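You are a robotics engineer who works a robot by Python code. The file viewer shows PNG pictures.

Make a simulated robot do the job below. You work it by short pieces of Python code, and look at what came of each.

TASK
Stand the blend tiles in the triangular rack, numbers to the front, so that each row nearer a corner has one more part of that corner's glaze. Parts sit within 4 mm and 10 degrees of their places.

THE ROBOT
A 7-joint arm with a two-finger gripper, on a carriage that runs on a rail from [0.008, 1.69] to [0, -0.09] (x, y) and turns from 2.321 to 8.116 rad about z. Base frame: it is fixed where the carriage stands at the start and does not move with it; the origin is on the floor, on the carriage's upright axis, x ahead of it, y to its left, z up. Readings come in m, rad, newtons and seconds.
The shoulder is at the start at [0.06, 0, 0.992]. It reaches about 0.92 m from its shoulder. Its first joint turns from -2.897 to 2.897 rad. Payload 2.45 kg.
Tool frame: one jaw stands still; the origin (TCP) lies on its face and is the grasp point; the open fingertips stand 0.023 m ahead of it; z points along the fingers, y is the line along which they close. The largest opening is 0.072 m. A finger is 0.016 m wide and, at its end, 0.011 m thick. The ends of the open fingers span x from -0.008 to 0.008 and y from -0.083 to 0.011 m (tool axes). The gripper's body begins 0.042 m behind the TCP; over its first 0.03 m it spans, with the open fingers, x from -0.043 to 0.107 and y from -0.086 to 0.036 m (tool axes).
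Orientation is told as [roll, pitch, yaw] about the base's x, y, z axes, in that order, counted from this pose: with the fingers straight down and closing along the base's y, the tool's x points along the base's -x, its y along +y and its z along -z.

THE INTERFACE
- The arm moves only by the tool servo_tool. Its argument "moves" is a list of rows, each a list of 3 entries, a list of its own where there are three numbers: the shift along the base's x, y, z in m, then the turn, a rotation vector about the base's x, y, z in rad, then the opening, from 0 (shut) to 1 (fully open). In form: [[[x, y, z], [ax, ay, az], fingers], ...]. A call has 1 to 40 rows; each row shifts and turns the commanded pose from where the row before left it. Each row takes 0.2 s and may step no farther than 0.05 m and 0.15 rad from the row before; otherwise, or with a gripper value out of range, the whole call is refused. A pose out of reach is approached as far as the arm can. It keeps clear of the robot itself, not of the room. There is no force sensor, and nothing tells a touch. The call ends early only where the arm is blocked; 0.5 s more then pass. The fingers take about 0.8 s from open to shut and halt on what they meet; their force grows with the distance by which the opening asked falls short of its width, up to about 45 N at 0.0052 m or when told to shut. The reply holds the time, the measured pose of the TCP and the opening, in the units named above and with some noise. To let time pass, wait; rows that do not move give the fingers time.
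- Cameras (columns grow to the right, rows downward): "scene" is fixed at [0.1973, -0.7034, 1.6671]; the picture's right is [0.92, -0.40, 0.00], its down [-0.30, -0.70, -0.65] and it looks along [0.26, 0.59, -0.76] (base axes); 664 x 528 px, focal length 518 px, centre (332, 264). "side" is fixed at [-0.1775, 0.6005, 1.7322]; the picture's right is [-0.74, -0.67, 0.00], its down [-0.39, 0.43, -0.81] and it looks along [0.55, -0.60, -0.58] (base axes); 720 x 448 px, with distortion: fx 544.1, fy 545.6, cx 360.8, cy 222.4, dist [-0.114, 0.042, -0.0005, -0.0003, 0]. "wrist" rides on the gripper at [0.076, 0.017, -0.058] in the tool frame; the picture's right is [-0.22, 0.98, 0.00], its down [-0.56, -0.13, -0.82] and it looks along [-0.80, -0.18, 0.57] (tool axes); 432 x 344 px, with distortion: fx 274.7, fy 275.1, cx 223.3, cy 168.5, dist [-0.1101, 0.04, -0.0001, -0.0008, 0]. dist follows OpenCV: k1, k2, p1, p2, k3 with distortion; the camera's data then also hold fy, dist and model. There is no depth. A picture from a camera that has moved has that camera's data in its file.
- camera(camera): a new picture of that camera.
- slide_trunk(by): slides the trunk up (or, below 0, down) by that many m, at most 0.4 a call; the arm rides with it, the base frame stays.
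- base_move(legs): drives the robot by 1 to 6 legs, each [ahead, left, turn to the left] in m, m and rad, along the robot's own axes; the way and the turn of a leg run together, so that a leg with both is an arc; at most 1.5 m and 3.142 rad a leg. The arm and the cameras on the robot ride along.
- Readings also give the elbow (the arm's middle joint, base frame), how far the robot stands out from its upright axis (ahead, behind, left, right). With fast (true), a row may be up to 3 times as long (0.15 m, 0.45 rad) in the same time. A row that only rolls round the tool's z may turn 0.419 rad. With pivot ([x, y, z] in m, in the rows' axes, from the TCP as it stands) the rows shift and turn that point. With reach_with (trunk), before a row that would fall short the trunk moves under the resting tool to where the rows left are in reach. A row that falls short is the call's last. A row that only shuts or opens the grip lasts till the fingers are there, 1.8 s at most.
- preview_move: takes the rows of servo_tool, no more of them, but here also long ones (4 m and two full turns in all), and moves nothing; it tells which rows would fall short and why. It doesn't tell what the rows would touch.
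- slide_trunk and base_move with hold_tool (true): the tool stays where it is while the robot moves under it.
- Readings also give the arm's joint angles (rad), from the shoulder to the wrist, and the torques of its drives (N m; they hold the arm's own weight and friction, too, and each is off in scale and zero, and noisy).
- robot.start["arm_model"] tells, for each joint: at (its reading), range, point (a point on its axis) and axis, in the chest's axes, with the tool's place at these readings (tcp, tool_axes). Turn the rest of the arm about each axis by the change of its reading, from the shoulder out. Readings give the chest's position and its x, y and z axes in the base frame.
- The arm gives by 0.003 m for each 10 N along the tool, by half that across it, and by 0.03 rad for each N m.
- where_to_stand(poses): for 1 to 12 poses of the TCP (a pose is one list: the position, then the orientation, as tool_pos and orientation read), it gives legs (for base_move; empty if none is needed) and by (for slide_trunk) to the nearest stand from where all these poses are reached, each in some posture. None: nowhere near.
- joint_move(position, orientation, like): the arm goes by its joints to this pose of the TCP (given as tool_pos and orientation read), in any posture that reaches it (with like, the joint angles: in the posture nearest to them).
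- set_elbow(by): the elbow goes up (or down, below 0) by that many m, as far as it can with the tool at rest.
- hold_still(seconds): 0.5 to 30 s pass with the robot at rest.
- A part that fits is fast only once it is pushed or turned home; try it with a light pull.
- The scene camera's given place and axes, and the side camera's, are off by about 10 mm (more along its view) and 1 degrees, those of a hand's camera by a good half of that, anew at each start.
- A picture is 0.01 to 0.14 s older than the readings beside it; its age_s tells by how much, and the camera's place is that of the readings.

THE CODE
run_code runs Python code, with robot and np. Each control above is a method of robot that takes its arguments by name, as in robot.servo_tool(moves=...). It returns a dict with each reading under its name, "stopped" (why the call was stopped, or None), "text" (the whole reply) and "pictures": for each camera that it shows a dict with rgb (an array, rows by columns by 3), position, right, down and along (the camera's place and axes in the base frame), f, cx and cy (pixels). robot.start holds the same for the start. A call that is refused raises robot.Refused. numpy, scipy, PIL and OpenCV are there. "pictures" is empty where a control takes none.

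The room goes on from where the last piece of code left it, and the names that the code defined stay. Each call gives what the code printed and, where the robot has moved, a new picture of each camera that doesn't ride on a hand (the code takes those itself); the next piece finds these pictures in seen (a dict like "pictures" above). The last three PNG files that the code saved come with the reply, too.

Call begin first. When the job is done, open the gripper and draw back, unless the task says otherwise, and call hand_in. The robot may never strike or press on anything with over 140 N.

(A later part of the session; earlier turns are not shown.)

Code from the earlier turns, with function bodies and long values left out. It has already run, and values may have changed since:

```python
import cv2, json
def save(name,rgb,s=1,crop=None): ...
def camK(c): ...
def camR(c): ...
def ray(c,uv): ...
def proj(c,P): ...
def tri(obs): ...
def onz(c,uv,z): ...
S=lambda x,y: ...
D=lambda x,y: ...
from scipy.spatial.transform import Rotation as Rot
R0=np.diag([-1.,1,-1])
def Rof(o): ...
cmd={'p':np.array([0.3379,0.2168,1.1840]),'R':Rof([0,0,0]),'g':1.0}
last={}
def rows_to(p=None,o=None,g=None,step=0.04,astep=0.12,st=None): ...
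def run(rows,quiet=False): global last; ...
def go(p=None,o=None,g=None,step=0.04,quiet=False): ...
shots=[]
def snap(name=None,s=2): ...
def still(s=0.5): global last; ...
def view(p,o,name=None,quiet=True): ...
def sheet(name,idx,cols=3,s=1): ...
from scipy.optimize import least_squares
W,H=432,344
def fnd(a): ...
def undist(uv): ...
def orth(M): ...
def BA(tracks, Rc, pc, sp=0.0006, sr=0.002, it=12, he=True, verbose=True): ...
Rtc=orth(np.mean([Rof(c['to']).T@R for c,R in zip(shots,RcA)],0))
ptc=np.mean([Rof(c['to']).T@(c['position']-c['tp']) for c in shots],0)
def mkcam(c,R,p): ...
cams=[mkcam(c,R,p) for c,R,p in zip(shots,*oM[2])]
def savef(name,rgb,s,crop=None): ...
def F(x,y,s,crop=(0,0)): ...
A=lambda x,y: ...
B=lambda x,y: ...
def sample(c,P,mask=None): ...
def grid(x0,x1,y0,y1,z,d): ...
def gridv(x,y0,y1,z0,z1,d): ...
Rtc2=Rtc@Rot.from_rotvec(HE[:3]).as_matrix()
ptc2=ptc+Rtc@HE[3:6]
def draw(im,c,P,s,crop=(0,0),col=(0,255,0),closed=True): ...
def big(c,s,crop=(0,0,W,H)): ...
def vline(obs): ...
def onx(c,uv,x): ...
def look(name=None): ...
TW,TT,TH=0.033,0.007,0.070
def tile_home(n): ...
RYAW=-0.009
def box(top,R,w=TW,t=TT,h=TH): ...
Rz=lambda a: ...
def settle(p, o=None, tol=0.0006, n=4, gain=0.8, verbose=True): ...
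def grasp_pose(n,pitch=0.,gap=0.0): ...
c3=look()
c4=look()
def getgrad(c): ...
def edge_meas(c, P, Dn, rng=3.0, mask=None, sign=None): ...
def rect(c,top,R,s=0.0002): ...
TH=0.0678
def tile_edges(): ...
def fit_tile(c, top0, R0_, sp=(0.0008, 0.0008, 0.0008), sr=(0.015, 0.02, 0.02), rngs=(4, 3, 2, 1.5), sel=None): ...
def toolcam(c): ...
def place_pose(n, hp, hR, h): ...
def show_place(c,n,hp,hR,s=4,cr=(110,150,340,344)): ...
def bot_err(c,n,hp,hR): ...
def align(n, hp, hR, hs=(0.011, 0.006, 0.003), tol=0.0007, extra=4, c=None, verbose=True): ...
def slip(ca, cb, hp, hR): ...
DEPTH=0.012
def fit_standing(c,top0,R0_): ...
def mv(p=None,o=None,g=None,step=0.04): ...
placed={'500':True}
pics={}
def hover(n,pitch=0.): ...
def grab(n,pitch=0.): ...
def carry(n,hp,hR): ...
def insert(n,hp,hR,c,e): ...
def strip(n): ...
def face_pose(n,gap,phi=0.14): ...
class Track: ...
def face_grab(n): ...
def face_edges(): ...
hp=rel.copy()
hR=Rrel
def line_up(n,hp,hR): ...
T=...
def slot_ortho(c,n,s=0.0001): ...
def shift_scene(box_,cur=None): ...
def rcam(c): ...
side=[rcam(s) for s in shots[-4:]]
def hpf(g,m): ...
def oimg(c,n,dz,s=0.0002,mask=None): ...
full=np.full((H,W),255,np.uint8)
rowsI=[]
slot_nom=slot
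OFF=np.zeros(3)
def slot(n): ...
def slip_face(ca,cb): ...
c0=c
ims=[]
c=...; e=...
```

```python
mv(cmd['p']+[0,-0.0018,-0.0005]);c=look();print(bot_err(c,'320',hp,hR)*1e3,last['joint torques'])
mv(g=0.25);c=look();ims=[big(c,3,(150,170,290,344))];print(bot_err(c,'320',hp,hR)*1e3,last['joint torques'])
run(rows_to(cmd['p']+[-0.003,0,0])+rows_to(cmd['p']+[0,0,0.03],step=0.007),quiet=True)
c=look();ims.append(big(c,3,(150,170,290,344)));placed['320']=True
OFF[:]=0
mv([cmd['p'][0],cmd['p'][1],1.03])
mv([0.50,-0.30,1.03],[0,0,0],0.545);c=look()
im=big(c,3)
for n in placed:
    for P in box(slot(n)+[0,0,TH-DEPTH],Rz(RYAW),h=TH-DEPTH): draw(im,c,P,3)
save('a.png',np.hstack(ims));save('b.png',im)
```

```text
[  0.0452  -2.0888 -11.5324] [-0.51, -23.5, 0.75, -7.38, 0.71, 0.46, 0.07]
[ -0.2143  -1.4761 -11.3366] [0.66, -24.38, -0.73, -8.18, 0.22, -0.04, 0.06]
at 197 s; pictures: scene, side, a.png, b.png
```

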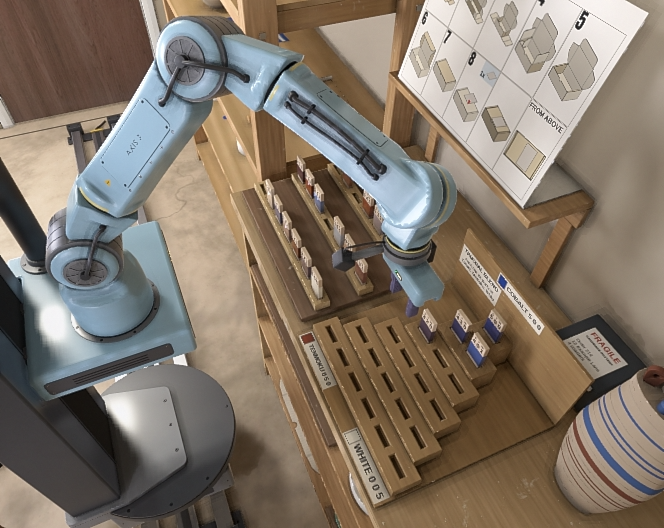

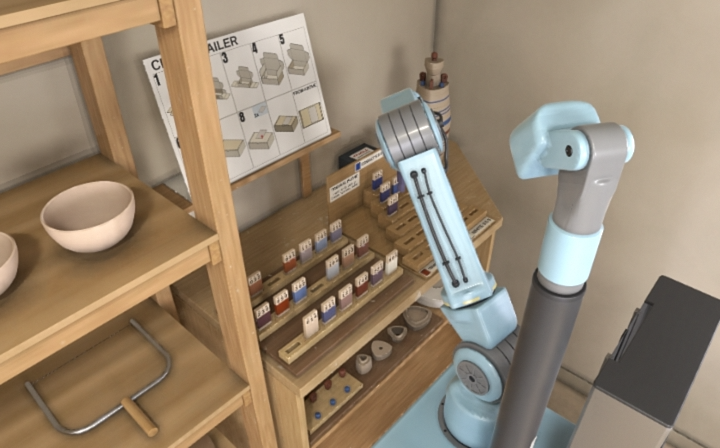

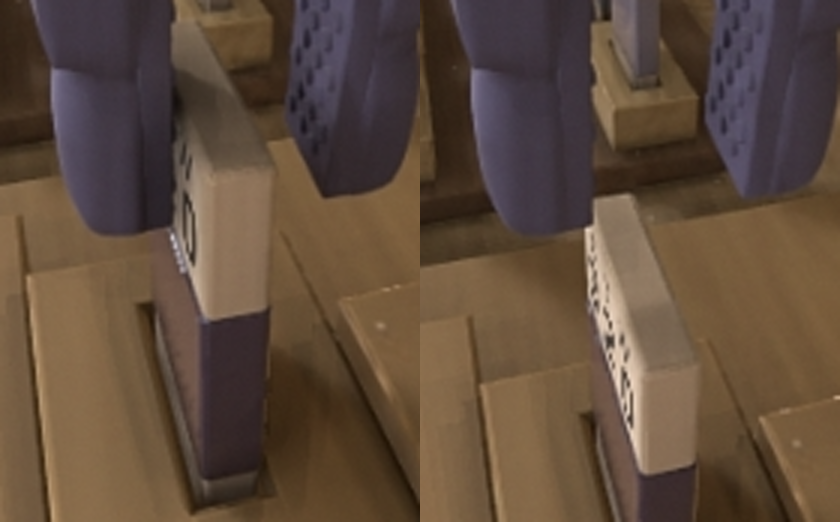

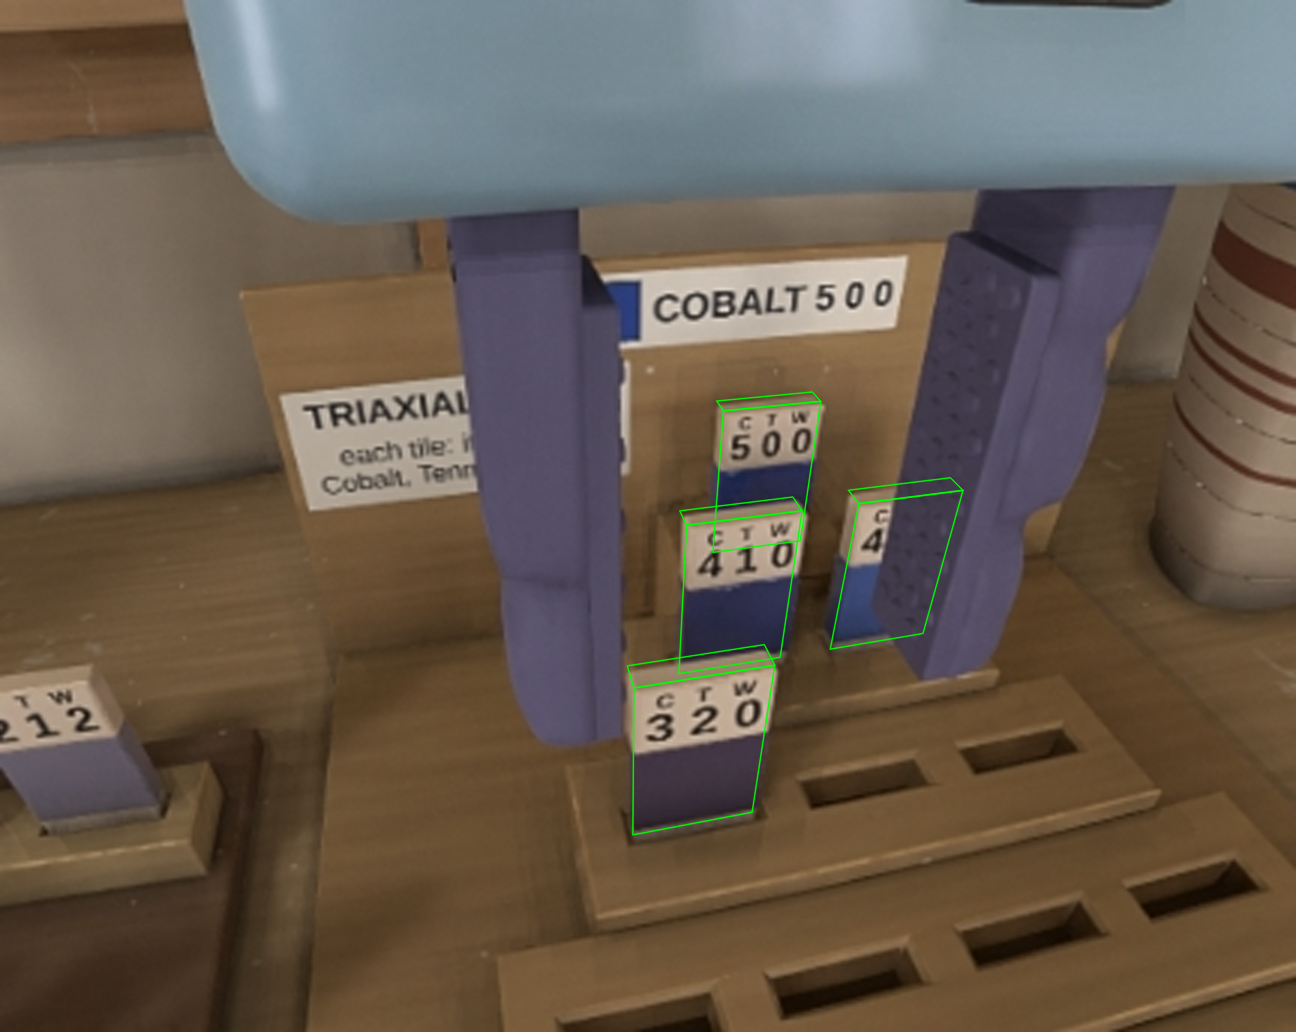

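```python
def pick(n,pitch=0.):
    p,o=grasp_pose(n,pitch,0.0033)
    mv([p[0],p[1],1.02],o,0.545)
    mv(p+[0,0,0.040],step=0.02)
    T=Track();c=T.see(look());log=[c['pt']-p]
    for i in range(3):
        c=T.to(p+[0,0,0.028+0.003*(i%2)]);e=c['pt']-p;log.append(e)
        if abs(e[1])<0.0014 and abs(e[0])<0.0025: break
    else: print(log);raise Exception('hover')
    c=T.to(p,step=0.007);ca=c;log.append(c['pt']-p)
    th=tile_home(n);Rh=Rz(-0.003)
    pg=grasp_pose(n,pitch,0.0005)[0]
    for i in range(3):
        c=T.to(pg,k=0.6+0.2*i);e=c['pt']-pg;log.append(e)
        if abs(e[1])<0.0009: break
    mv(g=0.40);c=look();cb=c
    if not 0.0315<c['gw']<0.0345: raise Exception('width %f'%c['gw'])
    rel=c['Rt'].T@(th-c['pt']);Rrel=c['Rt'].T@Rh;y0=rel[1];rel[1]=-0.0156
    mv(cmd['p']+[0,0,0.03],step=0.006);c=look()
    hp,hR,x,e,k=fit_tile(toolcam(c),rel,Rrel)
    print(n,'pick',*[np.round(a*1e3,1) for a in log],'w',c['gw'],'fit',np.round(x*1e3,1),round(e,2),k)
    pics[n]=[ca,cb,c]
    if e>0.6 or k<50 or np.abs(x[:3]).max()>0.002 or np.abs(x[3:]).max()>0.04: raise Exception('fit')
    return hp,hR
def bring(n,hp,hR):
    p,o=place_pose(n,hp,hR,0.02)
    zt=1.055
    mv([cmd['p'][0],cmd['p'][1],zt],step=0.03)
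    mv([p[0],p[1],zt],o)
    mv(p,step=0.015)
    T,c,e=line_up(n,hp,hR)
    s=slip(pics[n][2],c,hp,hR);pics[n].append(c)
    if np.abs(s[0]).max()>0.5 or s[1]<0.85: raise Exception('slip %s'%(s,))
    if np.abs(e[:2]).max()>0.0012: raise Exception('not aligned')
    return T,c,e
def seat(n,hp,hR,T,c):
    c0=c;log=[];tq0=np.array(last['joint torques'])
    for h in(-0.003,-0.008,-0.0108,-0.012):
        c=T.to(place_pose(n,hp,hR,h)[0],step=0.003,k=0.4 if h<-0.004 else 0.6);e=bot_err(c,n,hp,hR);s=slip(c0,c,hp,hR);log.append(np.round(e*1e3,1))
        if np.abs(s[0]).max()>0.7 or s[1]<0.85: print(*log,s);raise Exception('slip on insertion')
        if h<-0.007 and e[2]>-0.004: print(*log);raise Exception('not going in')
        if e[2]<-0.0095: break
    else: print(*log);raise Exception('not deep')
    dq=np.array(last['joint torques'])-tq0
    pics[n].append(c)
    mv(g=0.535);c=look();s=slip(c0,c,hp,hR);e=bot_err(c,n,hp,hR)
    print(' seat',*log,'dtq',np.round(dq[:6],1),'| released',np.round(e*1e3,1),s)
    run(rows_to(cmd['p']+[0,0.001,0])+rows_to(cmd['p']+[0,0,0.028],step=0.007),quiet=True)
    c=look();pics[n].append(c);placed[n]=True
    mv([cmd['p'][0],cmd['p'][1],1.03])
def do(n):
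    hp,hR=pick(n);globals().update(hp=hp,hR=hR)
    T,c,e=bring(n,hp,hR);globals().update(T=T,c=c)
    seat(n,hp,hR,T,c)
do('311')
save('a.png',strip('311'))
```

```text
311 pick [ 2.7 -3.4 43.5] [ 0.7  0.5 28. ] [ 0.8  0.2 -1.6] [0.2 0.1 0.4] w 0.0329 fit [ -0.6   0.9   1.1  -9.4  -6.  -12. ] 0.26 77
 line up [ 0.2 -1.8 20. ] [ 1.4 -0.1 11.4] [0.9 0.3 7.7] [1.4 0.9 3.7] [ 0.5 -0.3  7.2] [ 1.5 -0.3  3.5] [ 0.3 -0.6  6.9] [ 0.1 -0.4  2.8]
t: 223.1
tool_pos: [0.5528, -0.3653, 0.9698]
orientation: [-0.005, 0.007, -0.007]
gripper_width: 0.0329
joint angles: [0.281, 0.857, -0.693, 1.267, 0.127, 1.426, -1.389]
joint torques: [0.99, -14.47, -1.6, -3.57, 0.41, -0.82, 0.11]
elbow: [0.3685, -0.1142, 1.235]
joints allow a turn about the tool's z of: [5.585, -2.269]
trunk travel left (down, up): [-0.475, 0.115]
robot x, y, heading: [0.0026, -0.0024, -0.0]
stands out: [0.615, 0.228, 1.901, 0.444]
chest position: [-0.0015, 0.0008, 0.9908]
chest axes: [[1.0, 0.0, 0.0011], [0.0, 1.0, -0.0009], [-0.0011, 0.0009, 1.0]]
Traceback (most recent call last):
  File "code42", line 55, in do
    seat(n,hp,hR,T,c)
    ~~~~^^^^^^^^^^^^^
  File "code42", line 40, in seat
    c=T.to(place_pose(n,hp,hR,h)[0],step=0.003,k=0.4 if h<-0.004 else 0.6);e=bot_err(c,n,hp,hR);s=slip(c0,c,hp,hR);log.append(np.round(e*1e3,1))
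  File "code32", line 8, in to
    mv(np.array(p)-b,step=step);return s.see(look())
    ~~^^^^^^^^^^^^^^^^^^^^^^^^^
  File "code26", line 5, in mv
    print(r['text']);raise Exception('move fell short')
                     ^^^^^^^^^^^^^^^^^^^^^^^^^^^^^^^^^^
Exception: move fell short
at 223 s; pictures: scene, side
```

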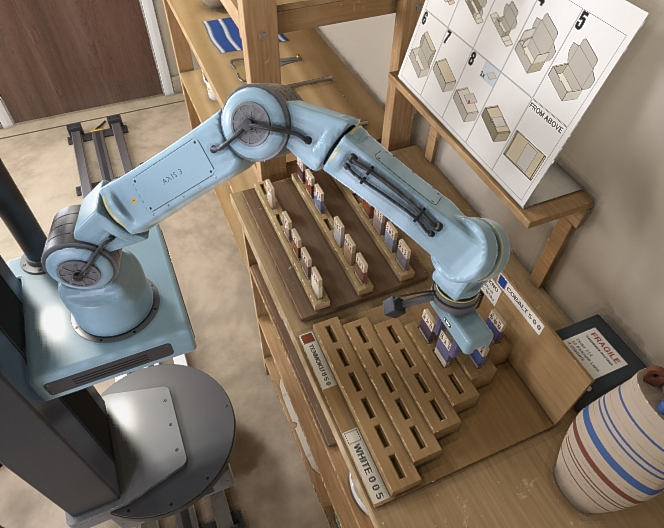

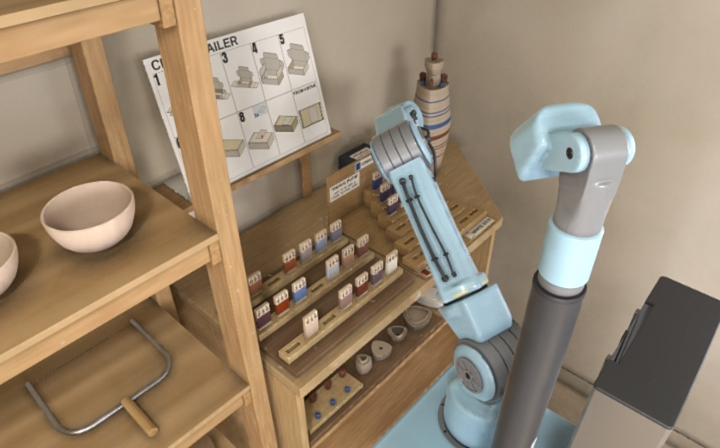

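```python
print(cmd['p'],last['stopped'])
c=snap();c['tp']=np.array(last['tool_pos']);c['to']=np.array(last['orientation']);cA=rcam(c)
print(bot_err(cA,'311',hp,hR)*1e3,slip(pics['311'][3],cA,hp,hR))
r=go([cmd['p'][0],cmd['p'][1],0.978],step=0.006)
c=look();print(bot_err(c,'311',hp,hR)*1e3,slip(pics['311'][3],c,hp,hR))
cr=(110,170,310,344)
save('a.png',np.hstack([show_place(pics['311'][3],'311',hp,hR,3.5,cr),show_place(cA,'311',hp,hR,3.5,cr)]))
cr=(180,270,290,330)
save('b.png',np.vstack([big(x,8,cr) for x in(pics['311'][3],cA,c)]))
```

```text
[ 0.5536 -0.3668  0.9597] None
[-1.1433  0.3216  2.2422] (array([0., 0.]), 1.0)
t 224.2 pos [0.5559, -0.3672, 0.9793] err mm [ 2.3 -0.4  1.3] o [0.001, 0.006, -0.007] w 0.0329  
[ 1.6151 -1.4701 11.6569] (array([0., 0.]), 1.0)
at 225 s; pictures: scene, side, a.png, b.png
```

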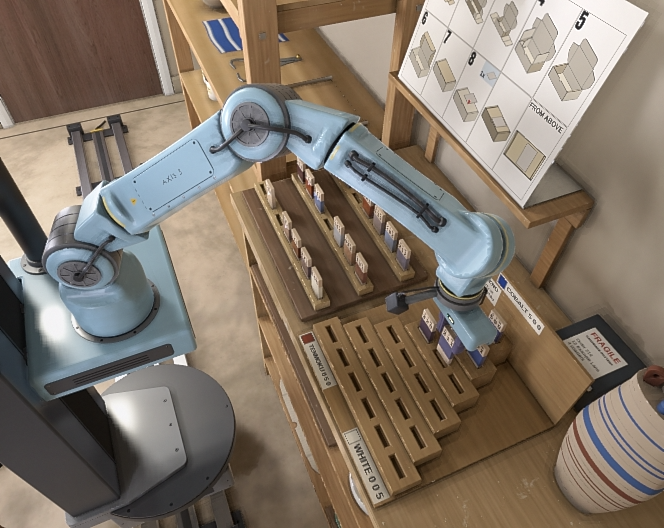

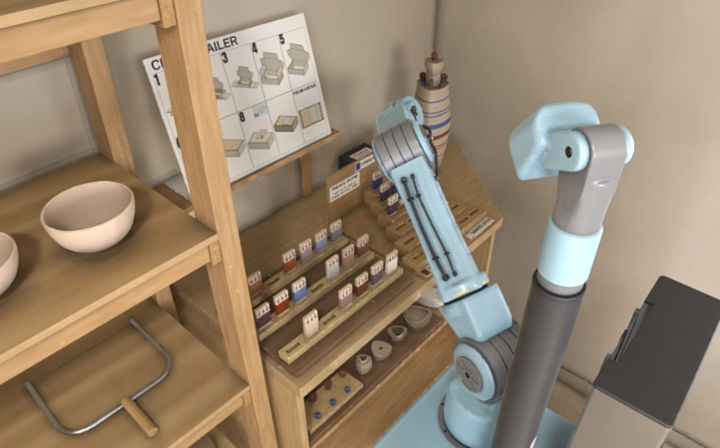

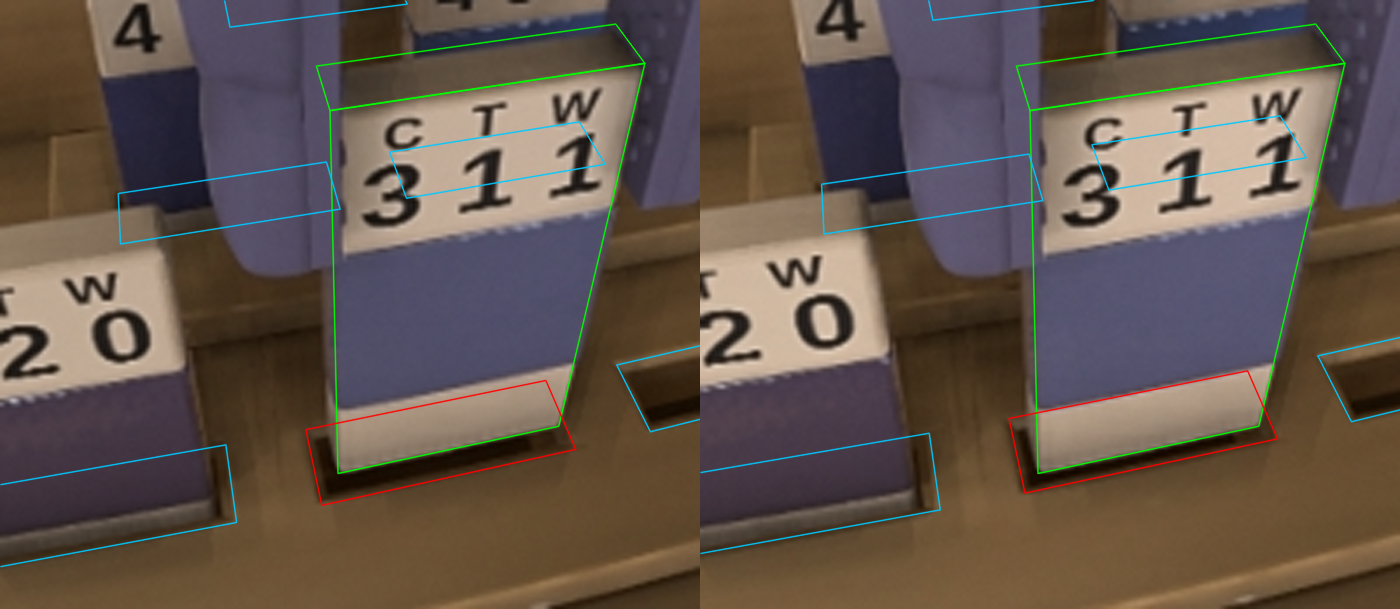

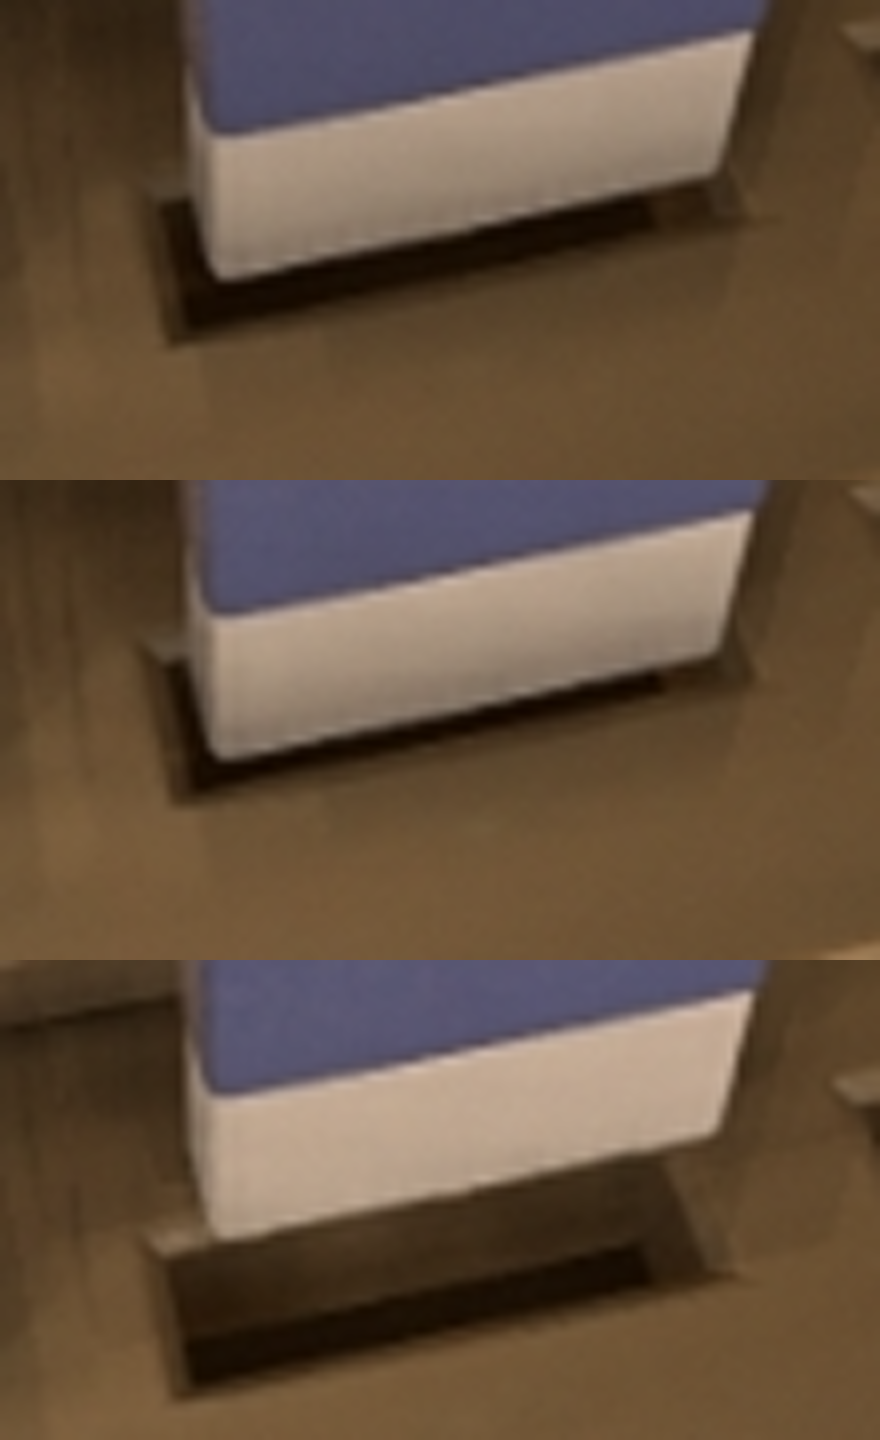

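```python
allc=cams+[rcam(s) for s in shots[24:]]
def speck_obs(P0,ids,rad=5):
    obs=[]
    for i in ids:
        c=allc[i];Q=(P0-c['position'])@camR(c).T
        if Q[2]<0.05 or np.abs(Q[:2]/Q[2]).max()>0.9 or np.linalg.norm(Q)>0.27: continue
        uv=proj(c,P0)[0]
        if not(10<uv[0]<W-10 and 10<uv[1]<H-10): continue
        g=c['rgb'].astype(np.float32).mean(2);d=cv2.GaussianBlur(g,(0,0),0.8)-cv2.GaussianBlur(g,(0,0),2.2)
        u,v=np.round(uv).astype(int);pt=d[v-rad:v+rad+1,u-rad:u+rad+1];k=np.unravel_index(pt.argmax(),pt.shape)
        px=c['rgb'][v-rad:v+rad+1,u-rad:u+rad+1].astype(float)
        if min(k)<1 or max(k)>2*rad-1 or pt.max()<2.0 or (px[...,2]/px[...,0]).max()>0.8 or px.mean(2).std()>9: continue
        a,b=k;du=0.5*(pt[a,b-1]-pt[a,b+1])/(pt[a,b-1]-2*pt[a,b]+pt[a,b+1]);dv=0.5*(pt[a-1,b]-pt[a+1,b])/(pt[a-1,b]-2*pt[a,b]+pt[a+1,b])
        obs.append((i,np.array([u-rad+b+du,v-rad+a+dv])))
    return obs
SP=[]
for P0 in[(0.5820,-0.3327,0.903),(0.4845,-0.3328,0.8888),(0.4005,-0.2988,0.8746),(0.4218,-0.292,0.8746),(0.4228,-0.5143,0.8746)]:
    P0=np.array(P0);ob=speck_obs(P0,range(len(allc)))
    if len(ob)<3: continue
    for it in range(12):
        P,res=tri([(allc[i],uv) for i,uv in ob]);e=np.linalg.norm(res,axis=1)
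        if e.max()<2 or len(ob)<4: break
        ob.pop(int(e.argmax()))
    print(np.round((P-P0)*1e3,1),[(i,r.tolist()) for (i,_),r in zip(ob,res)]);SP.append((P,ob))
print(len(shots),[i for i,s in enumerate(shots) if abs(s['to'][2])>1])
```

```text
[-1.8 -0.   1.5] [(8, [-0.0, -0.6]), (95, [0.9, -1.0]), (96, [-1.2, 0.3]), (97, [0.6, -0.5]), (98, [-0.0, 0.0]), (100, [-1.1, -0.3]), (101, [-0.6, 1.2]), (103, [-0.5, -1.6]), (104, [0.6, 1.7]), (105, [0.0, 1.3]), (106, [0.6, -0.3])]
[-0.6 -0.2  1.2] [(2, [-0.0, 0.0]), (5, [0.0, -0.1]), (10, [-0.0, 0.0])]
125 [87, 88, 89, 90, 91, 92, 93, 94, 95, 96, 97, 98, 99, 100, 101, 102, 103, 104, 105, 106]
at 225 s; pictures: none, as the robot has not moved
```

```python
# rectified held tiles under the in-hand priors, for a look at the model
ims=[]
for n,cb,cl in[('500',c3,c4),('410',pics['410'][1],pics['410'][2]),('401',pics['401'][1],pics['401'][2]),('311',pics['311'][1],pics['311'][2])]:
    rel=cb['Rt'].T@(tile_home(n)-cb['pt']);Rrel=cb['Rt'].T@Rz(-0.003);print(n,rel*1e3,Rot.from_matrix(Rrel@R0).as_rotvec());rel[1]=-0.0156
    s=0.00012
    G=gridv(-0.0035,-0.021,0.021,-0.074,0.008,s)@Rrel.T+rel
    im,_=sample(toolcam(cl),G);o=np.clip(im*1.2,0,255).astype(np.uint8).copy()
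    for y in(-TW/2,TW/2): o[::6,int(round((0.021-y)/s))]=(0,255,0)
    for z in(0,-0.0213,-0.0518,-TH): o[int(round((0.008-z)/s)),::6]=(0,255,0)
    ims.append(o)
save('a.png',np.hstack(ims))
```

```text
500 [ -2.7645 -14.8494   5.9808] [ 0.0026  0.2586 -0.0003]
410 [ -2.691  -15.6092   5.3154] [0.0016 0.2596 0.0026]
401 [  0.0823 -15.6029   4.3811] [-0.0025  0.0004  0.0006]
311 [  0.0017 -15.9454   5.4748] [-0.0039 -0.0014 -0.0065]
at 225 s; pictures: a.png
```

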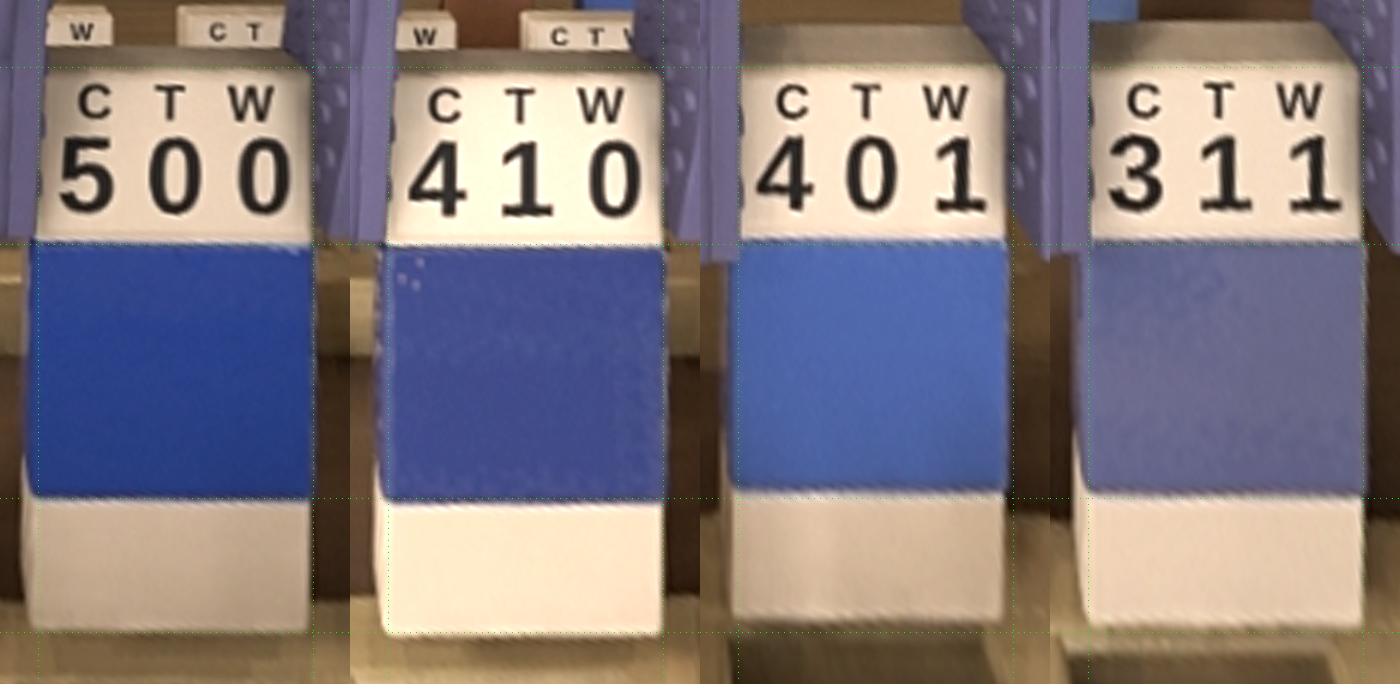

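```python
OFF[:]=[-0.0011,0.0002,0.0014]
cb=pics['311'][1]
hp=cb['Rt'].T@(tile_home('311')-cb['pt']);hR=cb['Rt'].T@Rz(-0.003);hp[1]=-0.0156
p,o=place_pose('311',hp,hR,0.03)
mv(p,o,step=0.01);v1=look()
mv(p+[-0.012,0.0,-0.018],step=0.01);v2=look()
def so(c,n,s=0.00008):
    G=grid(-0.011,0.011,-0.026,0.026,0.,s)@Rz(RYAW).T+slot(n);im,_=sample(c,G,full);o=np.clip(im*1.9,0,255).astype(np.uint8).copy()
    for x in(-0.006,0,0.006): o[int(round((0.011-x)/s)),::10]=(0,255,0)
    for y in(-0.019,0,0.019): o[::10,int(round((0.026-y)/s))]=(0,255,0)
    return o
save('a.png',np.vstack([np.hstack([so(v1,'311'),so(v1,'302')]),np.hstack([so(c,'311'),so(c,'302')]),np.hstack([so(cA,'311'),so(cA,'302')]),np.hstack([so(allc[98],'230'),so(allc[98],'140')])]))
```

```text
at 228 s; pictures: scene, side, a.png
```

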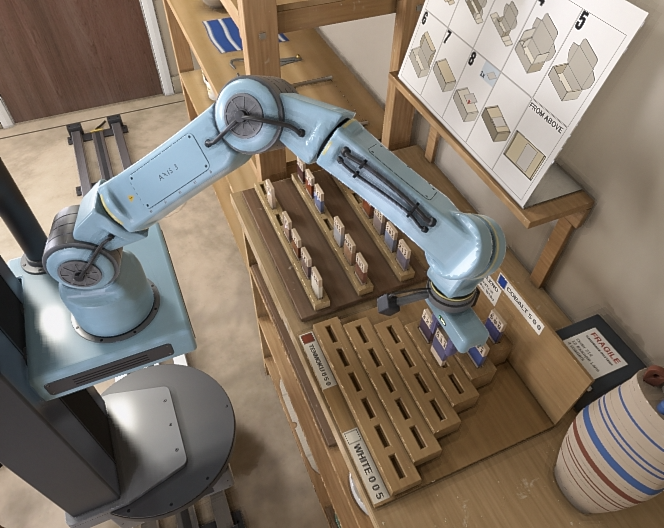

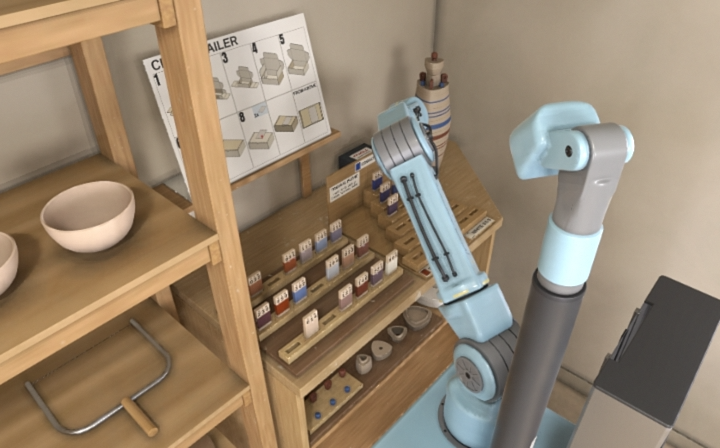

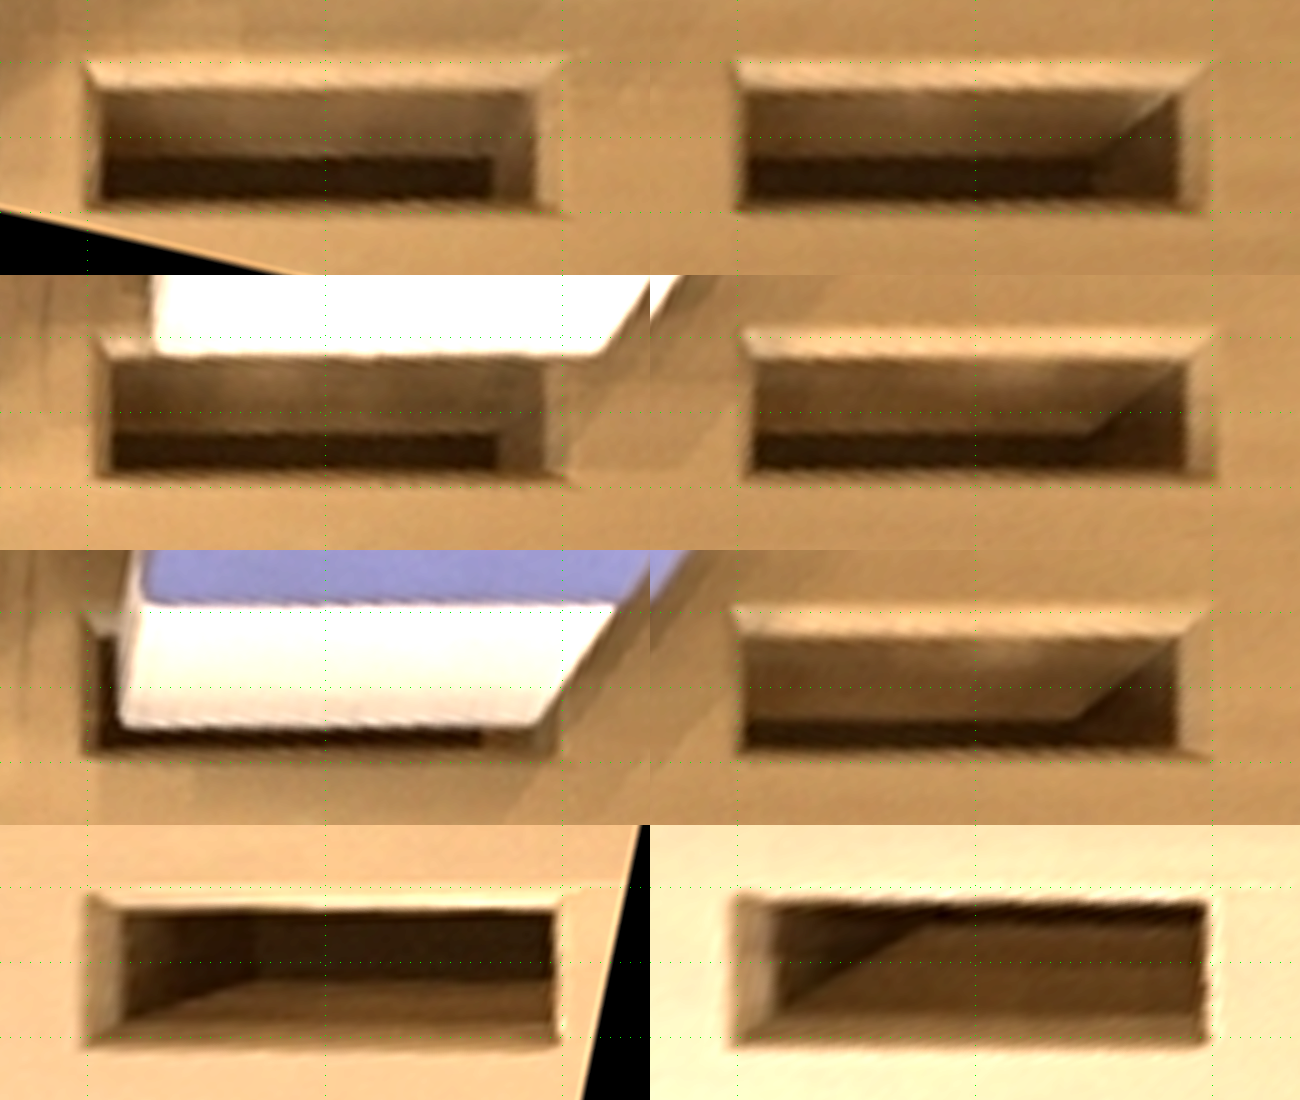

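```python
base=place_pose('311',hp,hR,0.)[0]+[-0.015,0,0]
for h in(0.005,0.002,0.0,-0.0015,-0.003,-0.0045):
    mv(base+[0,0,h],step=0.003);c=look();e=bot_err(c,'311',hp,hR);print(h,np.round(e*1e3,1),np.round(c['dis']*1e3,1),last['joint torques'])
    if e[2]-h>0.004: break
ct=c
mv(base+[0,0,0.012],step=0.005);c=look();print(bot_err(c,'311',hp,hR)*1e3,slip(pics['311'][2],c,hp,hR))
```

```text
0.005 [-13.3  -1.7   4.8] [ 1.9 -0.   0.5] [0.64, -24.39, -4.21, -7.5, -0.04, -0.2, 0.07]
0.002 [-13.   -0.5   2. ] [-1.5  0.7 -0.8] [0.82, -24.29, -4.18, -7.54, -0.06, -0.23, 0.1]
0.0 [-13.5  -2.3   2. ] [-0.1  0.4  0.9] [0.68, -24.33, -4.41, -7.52, -0.08, -0.2, 0.1]
-0.0015 [-14.   -2.1   0.1] [1.2 0.3 0.1] [0.65, -24.18, -4.32, -7.52, -0.04, -0.2, 0.09]
-0.003 [-13.1  -2.8   0.9] [ 0.3 -0.5 -0.6] [0.19, -22.43, -3.23, -6.64, 0.13, 0.03, 0.1]
-0.0045 [-12.9  -2.5   0.9] [ 0.3 -0.5 -0.7] [-0.19, -20.27, -2.26, -5.42, 0.2, 0.13, 0.1]
[-12.3682  -0.0858  13.0198] (array([0., 0.]), 0.99)
at 236 s; pictures: scene, side
```

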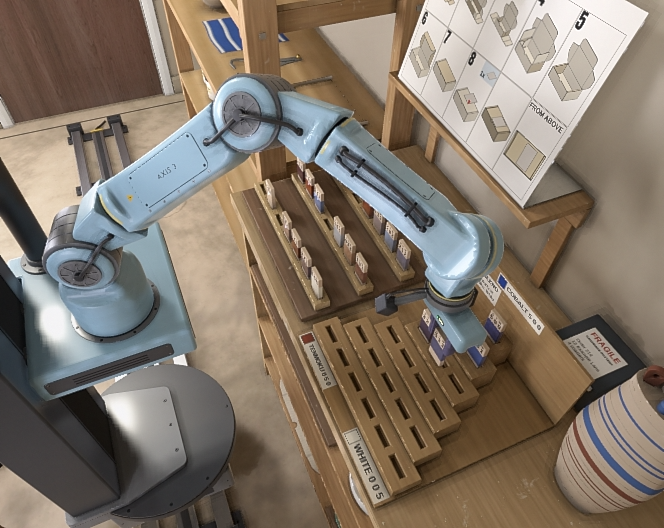

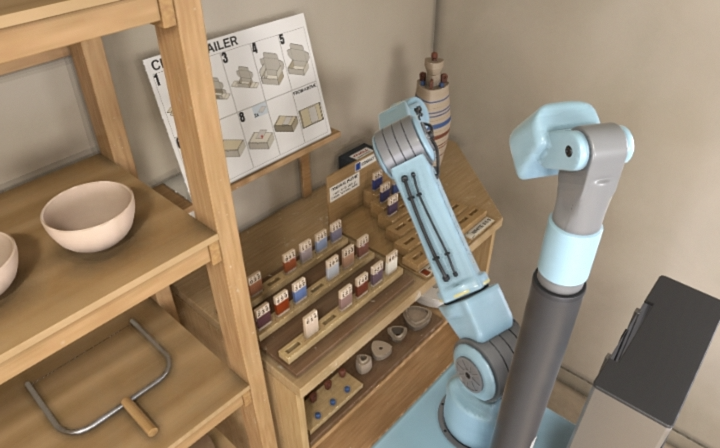

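```python
TH=0.0682;TT=0.008;TWv=0.0334
def foot_fit(c,hp,hR):
    # refit x,y of the tile's foot in the hand (height from the prior), as a tilt about the grip
    tc=toolcam(c);P=[];Dn=[];Sg=[]
    for y in np.linspace(-.013,.013,14): P.append((-TT/2+.0002,y,-TH+.0002));Dn.append((0,1,0));Sg.append((0,0,1))
    for z in np.linspace(-.056,-.065,7):
        P.append((-TT/2+.0003,-TWv/2,z));Dn.append((0,0,1));Sg.append((0,1,0))
        P.append((TT/2-.0005,TWv/2,z));Dn.append((0,0,1));Sg.append((0,-1,0))
    P,Dn,Sg=map(lambda a:np.array(a,float),(P,Dn,Sg));x=np.zeros(3)
    def pts(x): return (P@Rz(x[2]).T+[x[0],x[1],0])@hR.T+hp
    for rg in(5,3,2):
        uv,nn,st=edge_meas(tc,pts(x),Dn@hR.T,rg,sign=Sg@hR.T);ok=st>4
        f=lambda x:np.r_[((proj(tc,pts(x))-uv)*nn).sum(1)[ok]/0.3,x[2]/0.02]
        x=least_squares(f,x,loss='soft_l1',x_scale=[1e-3,1e-3,1e-2]).x
    return x,np.median(np.abs(f(x)[:-1]))*0.3,ok.sum()
def slot_fit(c,n):
    P=[];Dn=[];Sg=[]
    for y in np.linspace(-.010,.015,14): P.append((-.0046,y,-.0015));Dn.append((0,1,0));Sg.append((-1,0,0))
    for x in np.linspace(-.003,.001,6): P.append((x,.0176,-.0015));Dn.append((1,0,0));Sg.append((0,1,0))
    P,Dn,Sg=map(lambda a:np.array(a,float)@Rz(RYAW).T,(P,Dn,Sg));x=np.zeros(2)
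    pts=lambda x:P+slot(n)+[x[0],x[1],0]
    for rg in(3.5,2.5,2):
        uv,nn,st=edge_meas(c,pts(x),Dn,rg,sign=Sg);ok=st>3
        f=lambda x:np.r_[((proj(c,pts(x))-uv)*nn).sum(1)[ok]/0.3,x/0.002]
        x=least_squares(f,x,loss='soft_l1',x_scale=1e-3).x
    return x,np.median(np.abs(f(x)[:-2]))*0.3,ok[:14].sum(),ok[14:].sum()
for n in('401','311'):
    cb=pics[n][1];h0=cb['Rt'].T@(tile_home(n)-cb['pt']);R0_=cb['Rt'].T@Rz(-0.003);h0[1]=-0.0156
    for cc in pics[n][2:4]+([cA,v1,c] if n=='311' else []):
        ff=foot_fit(cc,h0,R0_);print(n,'foot',np.round(ff[0]*1e3,2),round(ff[1],2),ff[2],end=' ')
        if cc is not pics[n][2] and cc is not c:
            sf=slot_fit(cc,n);e=bot_err(cc,n,h0+R0_@[ff[0][0],ff[0][1],0],R0_)
            print('slot',np.round(sf[0]*1e3,2),round(sf[1],2),sf[2:],'e read',np.round(e*1e3,1),'e vis',np.round((e[:2]-sf[0])*1e3,1),end='')
        print()
```

```text
401 foot [1.19 0.61 0.05] 0.12 28 
401 foot [1.06 0.59 1.91] 0.13 28 slot [ 0.77 -0.56] 0.11 (np.int64(14), np.int64(5)) e read [ 1.3 -0.1  1.4] e vis [0.5 0.5]
311 foot [ 0.82  0.04 -7.7 ] 0.24 28 
311 foot [ 0.65  0.01 -6.66] 0.13 28 slot [0.97 0.13] 0.09 (np.int64(14), np.int64(6)) e read [ 2.1 -0.9 -0.1] e vis [ 1.1 -1.1]
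311 foot [ 0.63  0.03 -6.95] 0.12 28 slot [0.57 0.33] 0.11 (np.int64(14), np.int64(6)) e read [ 0.8 -0.1 -0.7] e vis [ 0.2 -0.5]
311 foot [ 0.74 -0.02 -8.4 ] 0.17 28 slot [0.14 0.18] 0.1 (np.int64(14), np.int64(6)) e read [ 1.6  0.4 31.4] e vis [1.5 0.2]
311 foot [  0.71   0.07 -12.23] 0.2 28
at 236 s; pictures: none, as the robot has not moved
```

```python
am=robot.start['arm_model']
def jac(q,chest=(0,0.0003,0.992)):
    R=np.eye(3);t=np.zeros(3);ax=[];pt=[]
    for a,p0,q0,qq in zip(am['axis'],am['point'],am['at'],q):
        a=np.array(a);p0=np.array(p0);ax.append(R@a);pt.append(R@p0+t+chest)
        Rj=Rot.from_rotvec(a/np.linalg.norm(a)*(qq-q0)).as_matrix();t=t+R@(p0-Rj@p0);R=R@Rj
    return np.array(ax),np.array(pt),R@np.array(am['tcp'])+t+chest
def wrench(q,dt,at,full=False):
    ax,pt,tcp=jac(q);Jv=np.cross(ax,at-pt);w=1/np.array([.3,.5,.3,.3,.06,.06,.04])
    if full: A_=np.c_[Jv,ax]
    else: A_=Jv
    s=np.linalg.lstsq(-A_*w[:,None],np.array(dt)*w,rcond=None)[0]
    return s,(-A_@s-dt)
qb=[0.281,0.857,-0.693,1.267,0.127,1.426,-1.389];print(jac(qb)[2])
fr=np.array([0.65,-24.2,-4.32,-7.52,-0.05,-0.2,0.09])
for full_ in(False,True):
    print('block',wrench(qb,np.array([0.99,-14.47,-1.6,-3.57,0.41,-0.82,0.11])-fr-[0,-.5,0,0,0,0,0],slot('311'),full_))
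    print('flat ',wrench(ct['q'],np.array([-0.19,-20.27,-2.26,-5.42,0.2,0.13,0.1])-fr,slot('311')+[-0.013,-0.002,0],full_))
```

```text
[ 0.5535 -0.3666  0.9681]
block (array([-3.4009,  3.204 , 18.6959]), array([-0.0597,  0.1964,  0.1935, -0.2437, -0.0411,  0.0107, -0.0724]))
flat  (array([-0.3866, -1.1462,  7.2887]), array([ 0.1424,  0.1701, -0.1963, -0.0327,  0.0213,  0.0152, -0.0164]))
block (array([-1.88  ,  2.1089, 18.858 ,  0.3274,  0.4322,  0.0467]), array([ 0.0279, -0.0487,  0.0623,  0.    , -0.0017, -0.0009,  0.0007]))
flat  (array([-0.1252, -1.8119,  7.3064,  0.196 ,  0.053 ,  0.0108]), array([-0.0657,  0.1177, -0.1416, -0.    ,  0.0038,  0.0021, -0.0016]))
at 236 s; pictures: none, as the robot has not moved
```

```python
AIM=np.array([-0.0003,0.0004]);DEPTH=0.014
def in_hand(n,c):
    cb=pics[n][1];h0=cb['Rt'].T@(tile_home(n)-cb['pt']);R0_=cb['Rt'].T@Rz(-0.003);h0[1]=-0.0156
    x,e,k=foot_fit(c,h0,R0_)
    if e>0.45 or k<22 or np.abs(x[:2]).max()>0.003 or abs(x[2])>0.04: raise Exception('foot fit %s %s %s'%(x,e,k))
    return h0+R0_@[x[0],x[1],0],R0_@Rz(0.7*x[2]),x
def vis(c,n,hp,hR):
    e=bot_err(c,n,hp,hR);x,r,k1,k2=slot_fit(c,n);ok=r<0.35 and k1>=9 and k2>=3 and np.abs(x).max()<0.002
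    if ok: e=e-np.r_[x,0]
    e[:2]-=AIM
    return e,ok
def fmt(e): return '(%.1f %.1f %.1f)'%tuple(e*1e3)
def line_up2(n,hp,hR):
    nom=lambda h:place_pose(n,hp,hR,h)[0]
    log=[];f=None
    def step(h,k):
        nonlocal f
        b=np.zeros(3) if f is None else k*f*[1,1,0.5]
        mv(nom(h)-b,step=0.005);c=look();e,ok=vis(c,n,hp,hR)
        d=(e-[0,0,h])+b;f=0.8*d if f is None else 0.5*f+0.5*d
        log.append(fmt(e)+('' if ok else '?'));return c,e,ok
    for h in(0.014,0.009,0.005,0.0025): c,e,ok=step(h,0.7)
    for i in range(3):
        if ok and np.abs(e[:2]).max()<0.0007: break
        step(0.006,0.9);c,e,ok=step(0.0025,0.9)
    print(' line up',*log)
    if not ok or np.abs(e[:2]).max()>0.0016: raise Exception('not aligned')
    return c,e
def seat2(n,hp,hR,c,e):
    c0=c;tq0=np.array(last['joint torques']);log=[]
    z0=place_pose(n,hp,hR,0.)[0][2]
    def probe():
        c=look();e=bot_err(c,n,hp,hR);F=wrench(c['q'],np.array(last['joint torques'])-tq0,slot(n))[0];s=slip(c0,c,hp,hR)
        log.append(fmt(e)+'F%s'%np.round(F).astype(int))
        if np.abs(s[0]).max()>0.7 or s[1]<0.85: print(*log,s);raise Exception('slip on insertion')
        return c,e,F
    xy=cmd['p'][:2]-0.4*e[:2]
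    for i in range(7):
        mv(np.r_[xy,z0-0.0042],step=0.002);c,e,F=probe()
        if e[2]<-0.0024 and F[2]<6: break
        if F[2]<3.5:
            mv(np.r_[xy,z0-0.0062],step=0.002);c,e,F=probe()
            if e[2]<-0.003: break
        ev,ok=vis(c,n,hp,hR);log.append('caught'+fmt(ev)+('' if ok else '?'))
        d=np.clip(-0.7*ev[:2]*ok+0.00015*F[:2],-0.0015,0.0015);xy=xy+d
        mv(np.r_[xy,z0+0.0005],step=0.003)
    else:
        mv(np.r_[xy,z0+0.008],step=0.004);print(*log);raise Exception('not going in')
    for h in(-0.009,-0.0125,-0.014):
        xy=xy+np.clip(0.00012*F[:2]*(np.abs(F[:2])>2),-0.001,0.001)
        mv(np.r_[xy,z0+h],step=0.003);c,e,F=probe()
        if e[2]<-0.0112: break
        if F[2]>10: print(*log);raise Exception('jam')
    else: print(*log);raise Exception('not deep')
    pics[n].append(c)
    mv(g=0.535);c=look();s=slip(c0,c,hp,hR);e=bot_err(c,n,hp,hR)
    print(' seat',*log,'| released',fmt(e),s)
    run(rows_to(cmd['p']+[0,0.001,0])+rows_to(cmd['p']+[0,0,0.028],step=0.007),quiet=True)
    c=look();pics[n].append(c);placed[n]=True
    mv([cmd['p'][0],cmd['p'][1],1.03])
hp,hR,x=in_hand('311',pics['311'][3]);print(x)
p,o=place_pose('311',hp,hR,0.018);mv(p,o,step=0.008)
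c,e=line_up2('311',hp,hR);pics['311'][3]=c
seat2('311',hp,hR,c,e)
save('a.png',strip('311'))
```

```text
[ 0.0006  0.     -0.0067]
 line up (0.7 -1.2 14.8) (1.8 -0.5 8.3) (0.2 -1.0 6.1) (-0.7 -0.6 3.3)
 seat (-0.3 -0.6 -3.3)F[0 0 0] (0.4 0.1 -8.1)F[0 0 0] (0.9 0.4 -11.8)F[0 0 0] | released (1.1 -0.7 -12.9) (array([0.8, 1.4]), 0.97)
at 249 s; pictures: scene, side, a.png
```

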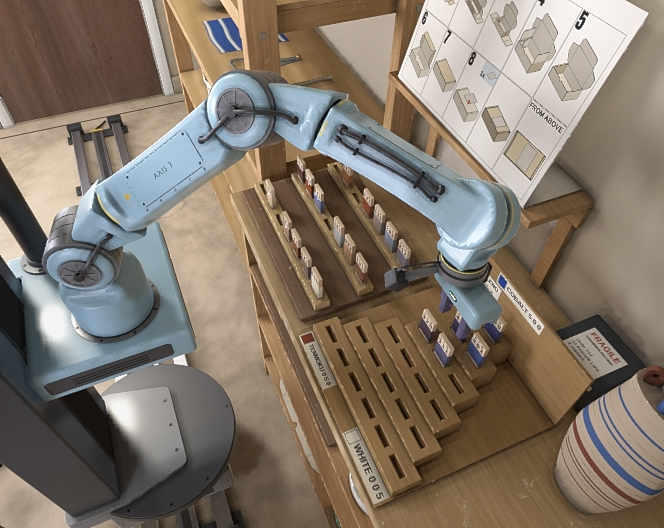

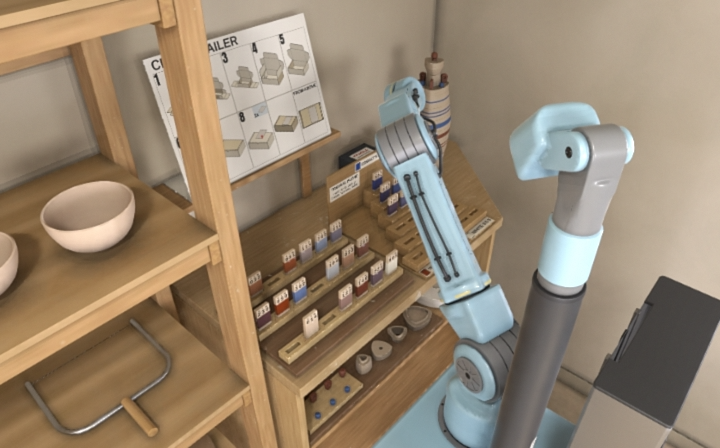

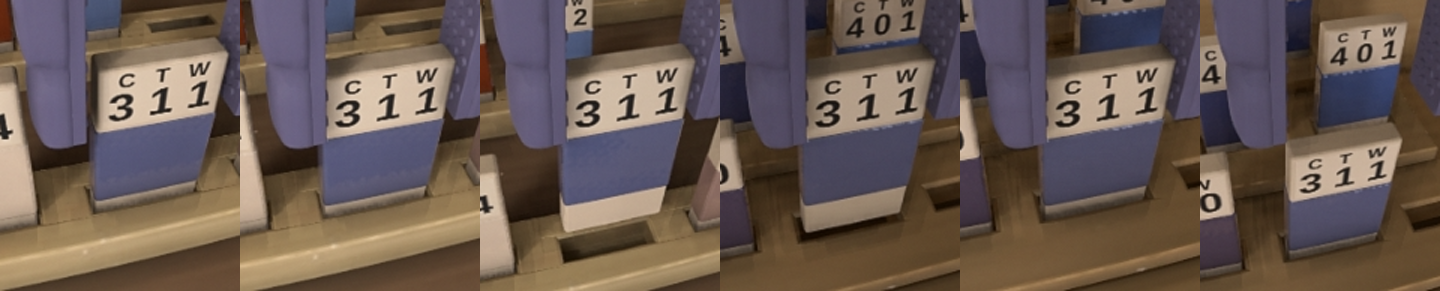

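```python
def pick(n,pitch=0.):
    p,o=grasp_pose(n,pitch,0.0033)
    mv([p[0],p[1],1.02],o,0.545)
    mv(p+[0,0,0.040],step=0.02)
    T=Track();c=T.see(look());log=[c['pt']-p]
    for i in range(3):
        c=T.to(p+[0,0,0.028+0.003*(i%2)]);e=c['pt']-p;log.append(e)
        if abs(e[1])<0.0014 and abs(e[0])<0.0025: break
    else: print(log);raise Exception('hover')
    c=T.to(p,step=0.007);ca=c;log.append(c['pt']-p)
    if log[-1][2]>0.0035: mv(p+[0,0,0.03],step=0.007);raise Exception('finger blocked')
    pg=grasp_pose(n,pitch,0.0005)[0]
    for i in range(3):
        c=T.to(pg,k=0.6+0.2*i);e=c['pt']-pg;log.append(e)
        if abs(e[1])<0.0009: break
    mv(g=0.40);c=look();cb=c
    if not 0.0315<c['gw']<0.0345: raise Exception('width %f'%c['gw'])
    mv(cmd['p']+[0,0,0.03],step=0.006);c=look()
    pics[n]=[ca,cb,c]
    hp,hR,x=in_hand(n,c)
    print(n,'pick',*[fmt(a) for a in log],'w',c['gw'],'foot',fmt(x))
    return hp,hR
def do(n):
    global hp,hR,c,e
    hp,hR=pick(n)
    p,o=place_pose(n,hp,hR,0.02)
    mv([cmd['p'][0],cmd['p'][1],1.055],step=0.03)
    mv([p[0],p[1],1.055],o)
    mv(p,step=0.015);c=look()
    s=slip(pics[n][2],c,hp,hR)
    if np.abs(s[0]).max()>0.5 or s[1]<0.85: raise Exception('slip %s'%(s,))
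    c,e=line_up2(n,hp,hR);pics[n].append(c)
    seat2(n,hp,hR,c,e)
do('302');save('a.png',strip('302'))
```

```text
302 pick (1.9 -1.1 42.3) (1.5 -1.2 28.4) (-1.3 1.1 0.9) (-0.1 0.1 0.1) w 0.0327 foot (0.2 0.5 -0.9)
 line up (0.4 -0.5 14.1) (0.0 0.6 9.3) (0.3 0.4 4.7) (-0.0 -0.2 4.1)
 seat (0.5 -0.1 -4.0)F[0 0 0] (0.5 0.2 -7.2)F[ 0  0 -1] (0.4 0.1 -10.7)F[-3  1  1] (0.1 0.2 -12.3)F[-1  0  0] | released (-0.2 -0.8 -12.3) (array([ 1. , -0.6]), 0.91)
at 280 s; pictures: scene, side, a.png
```

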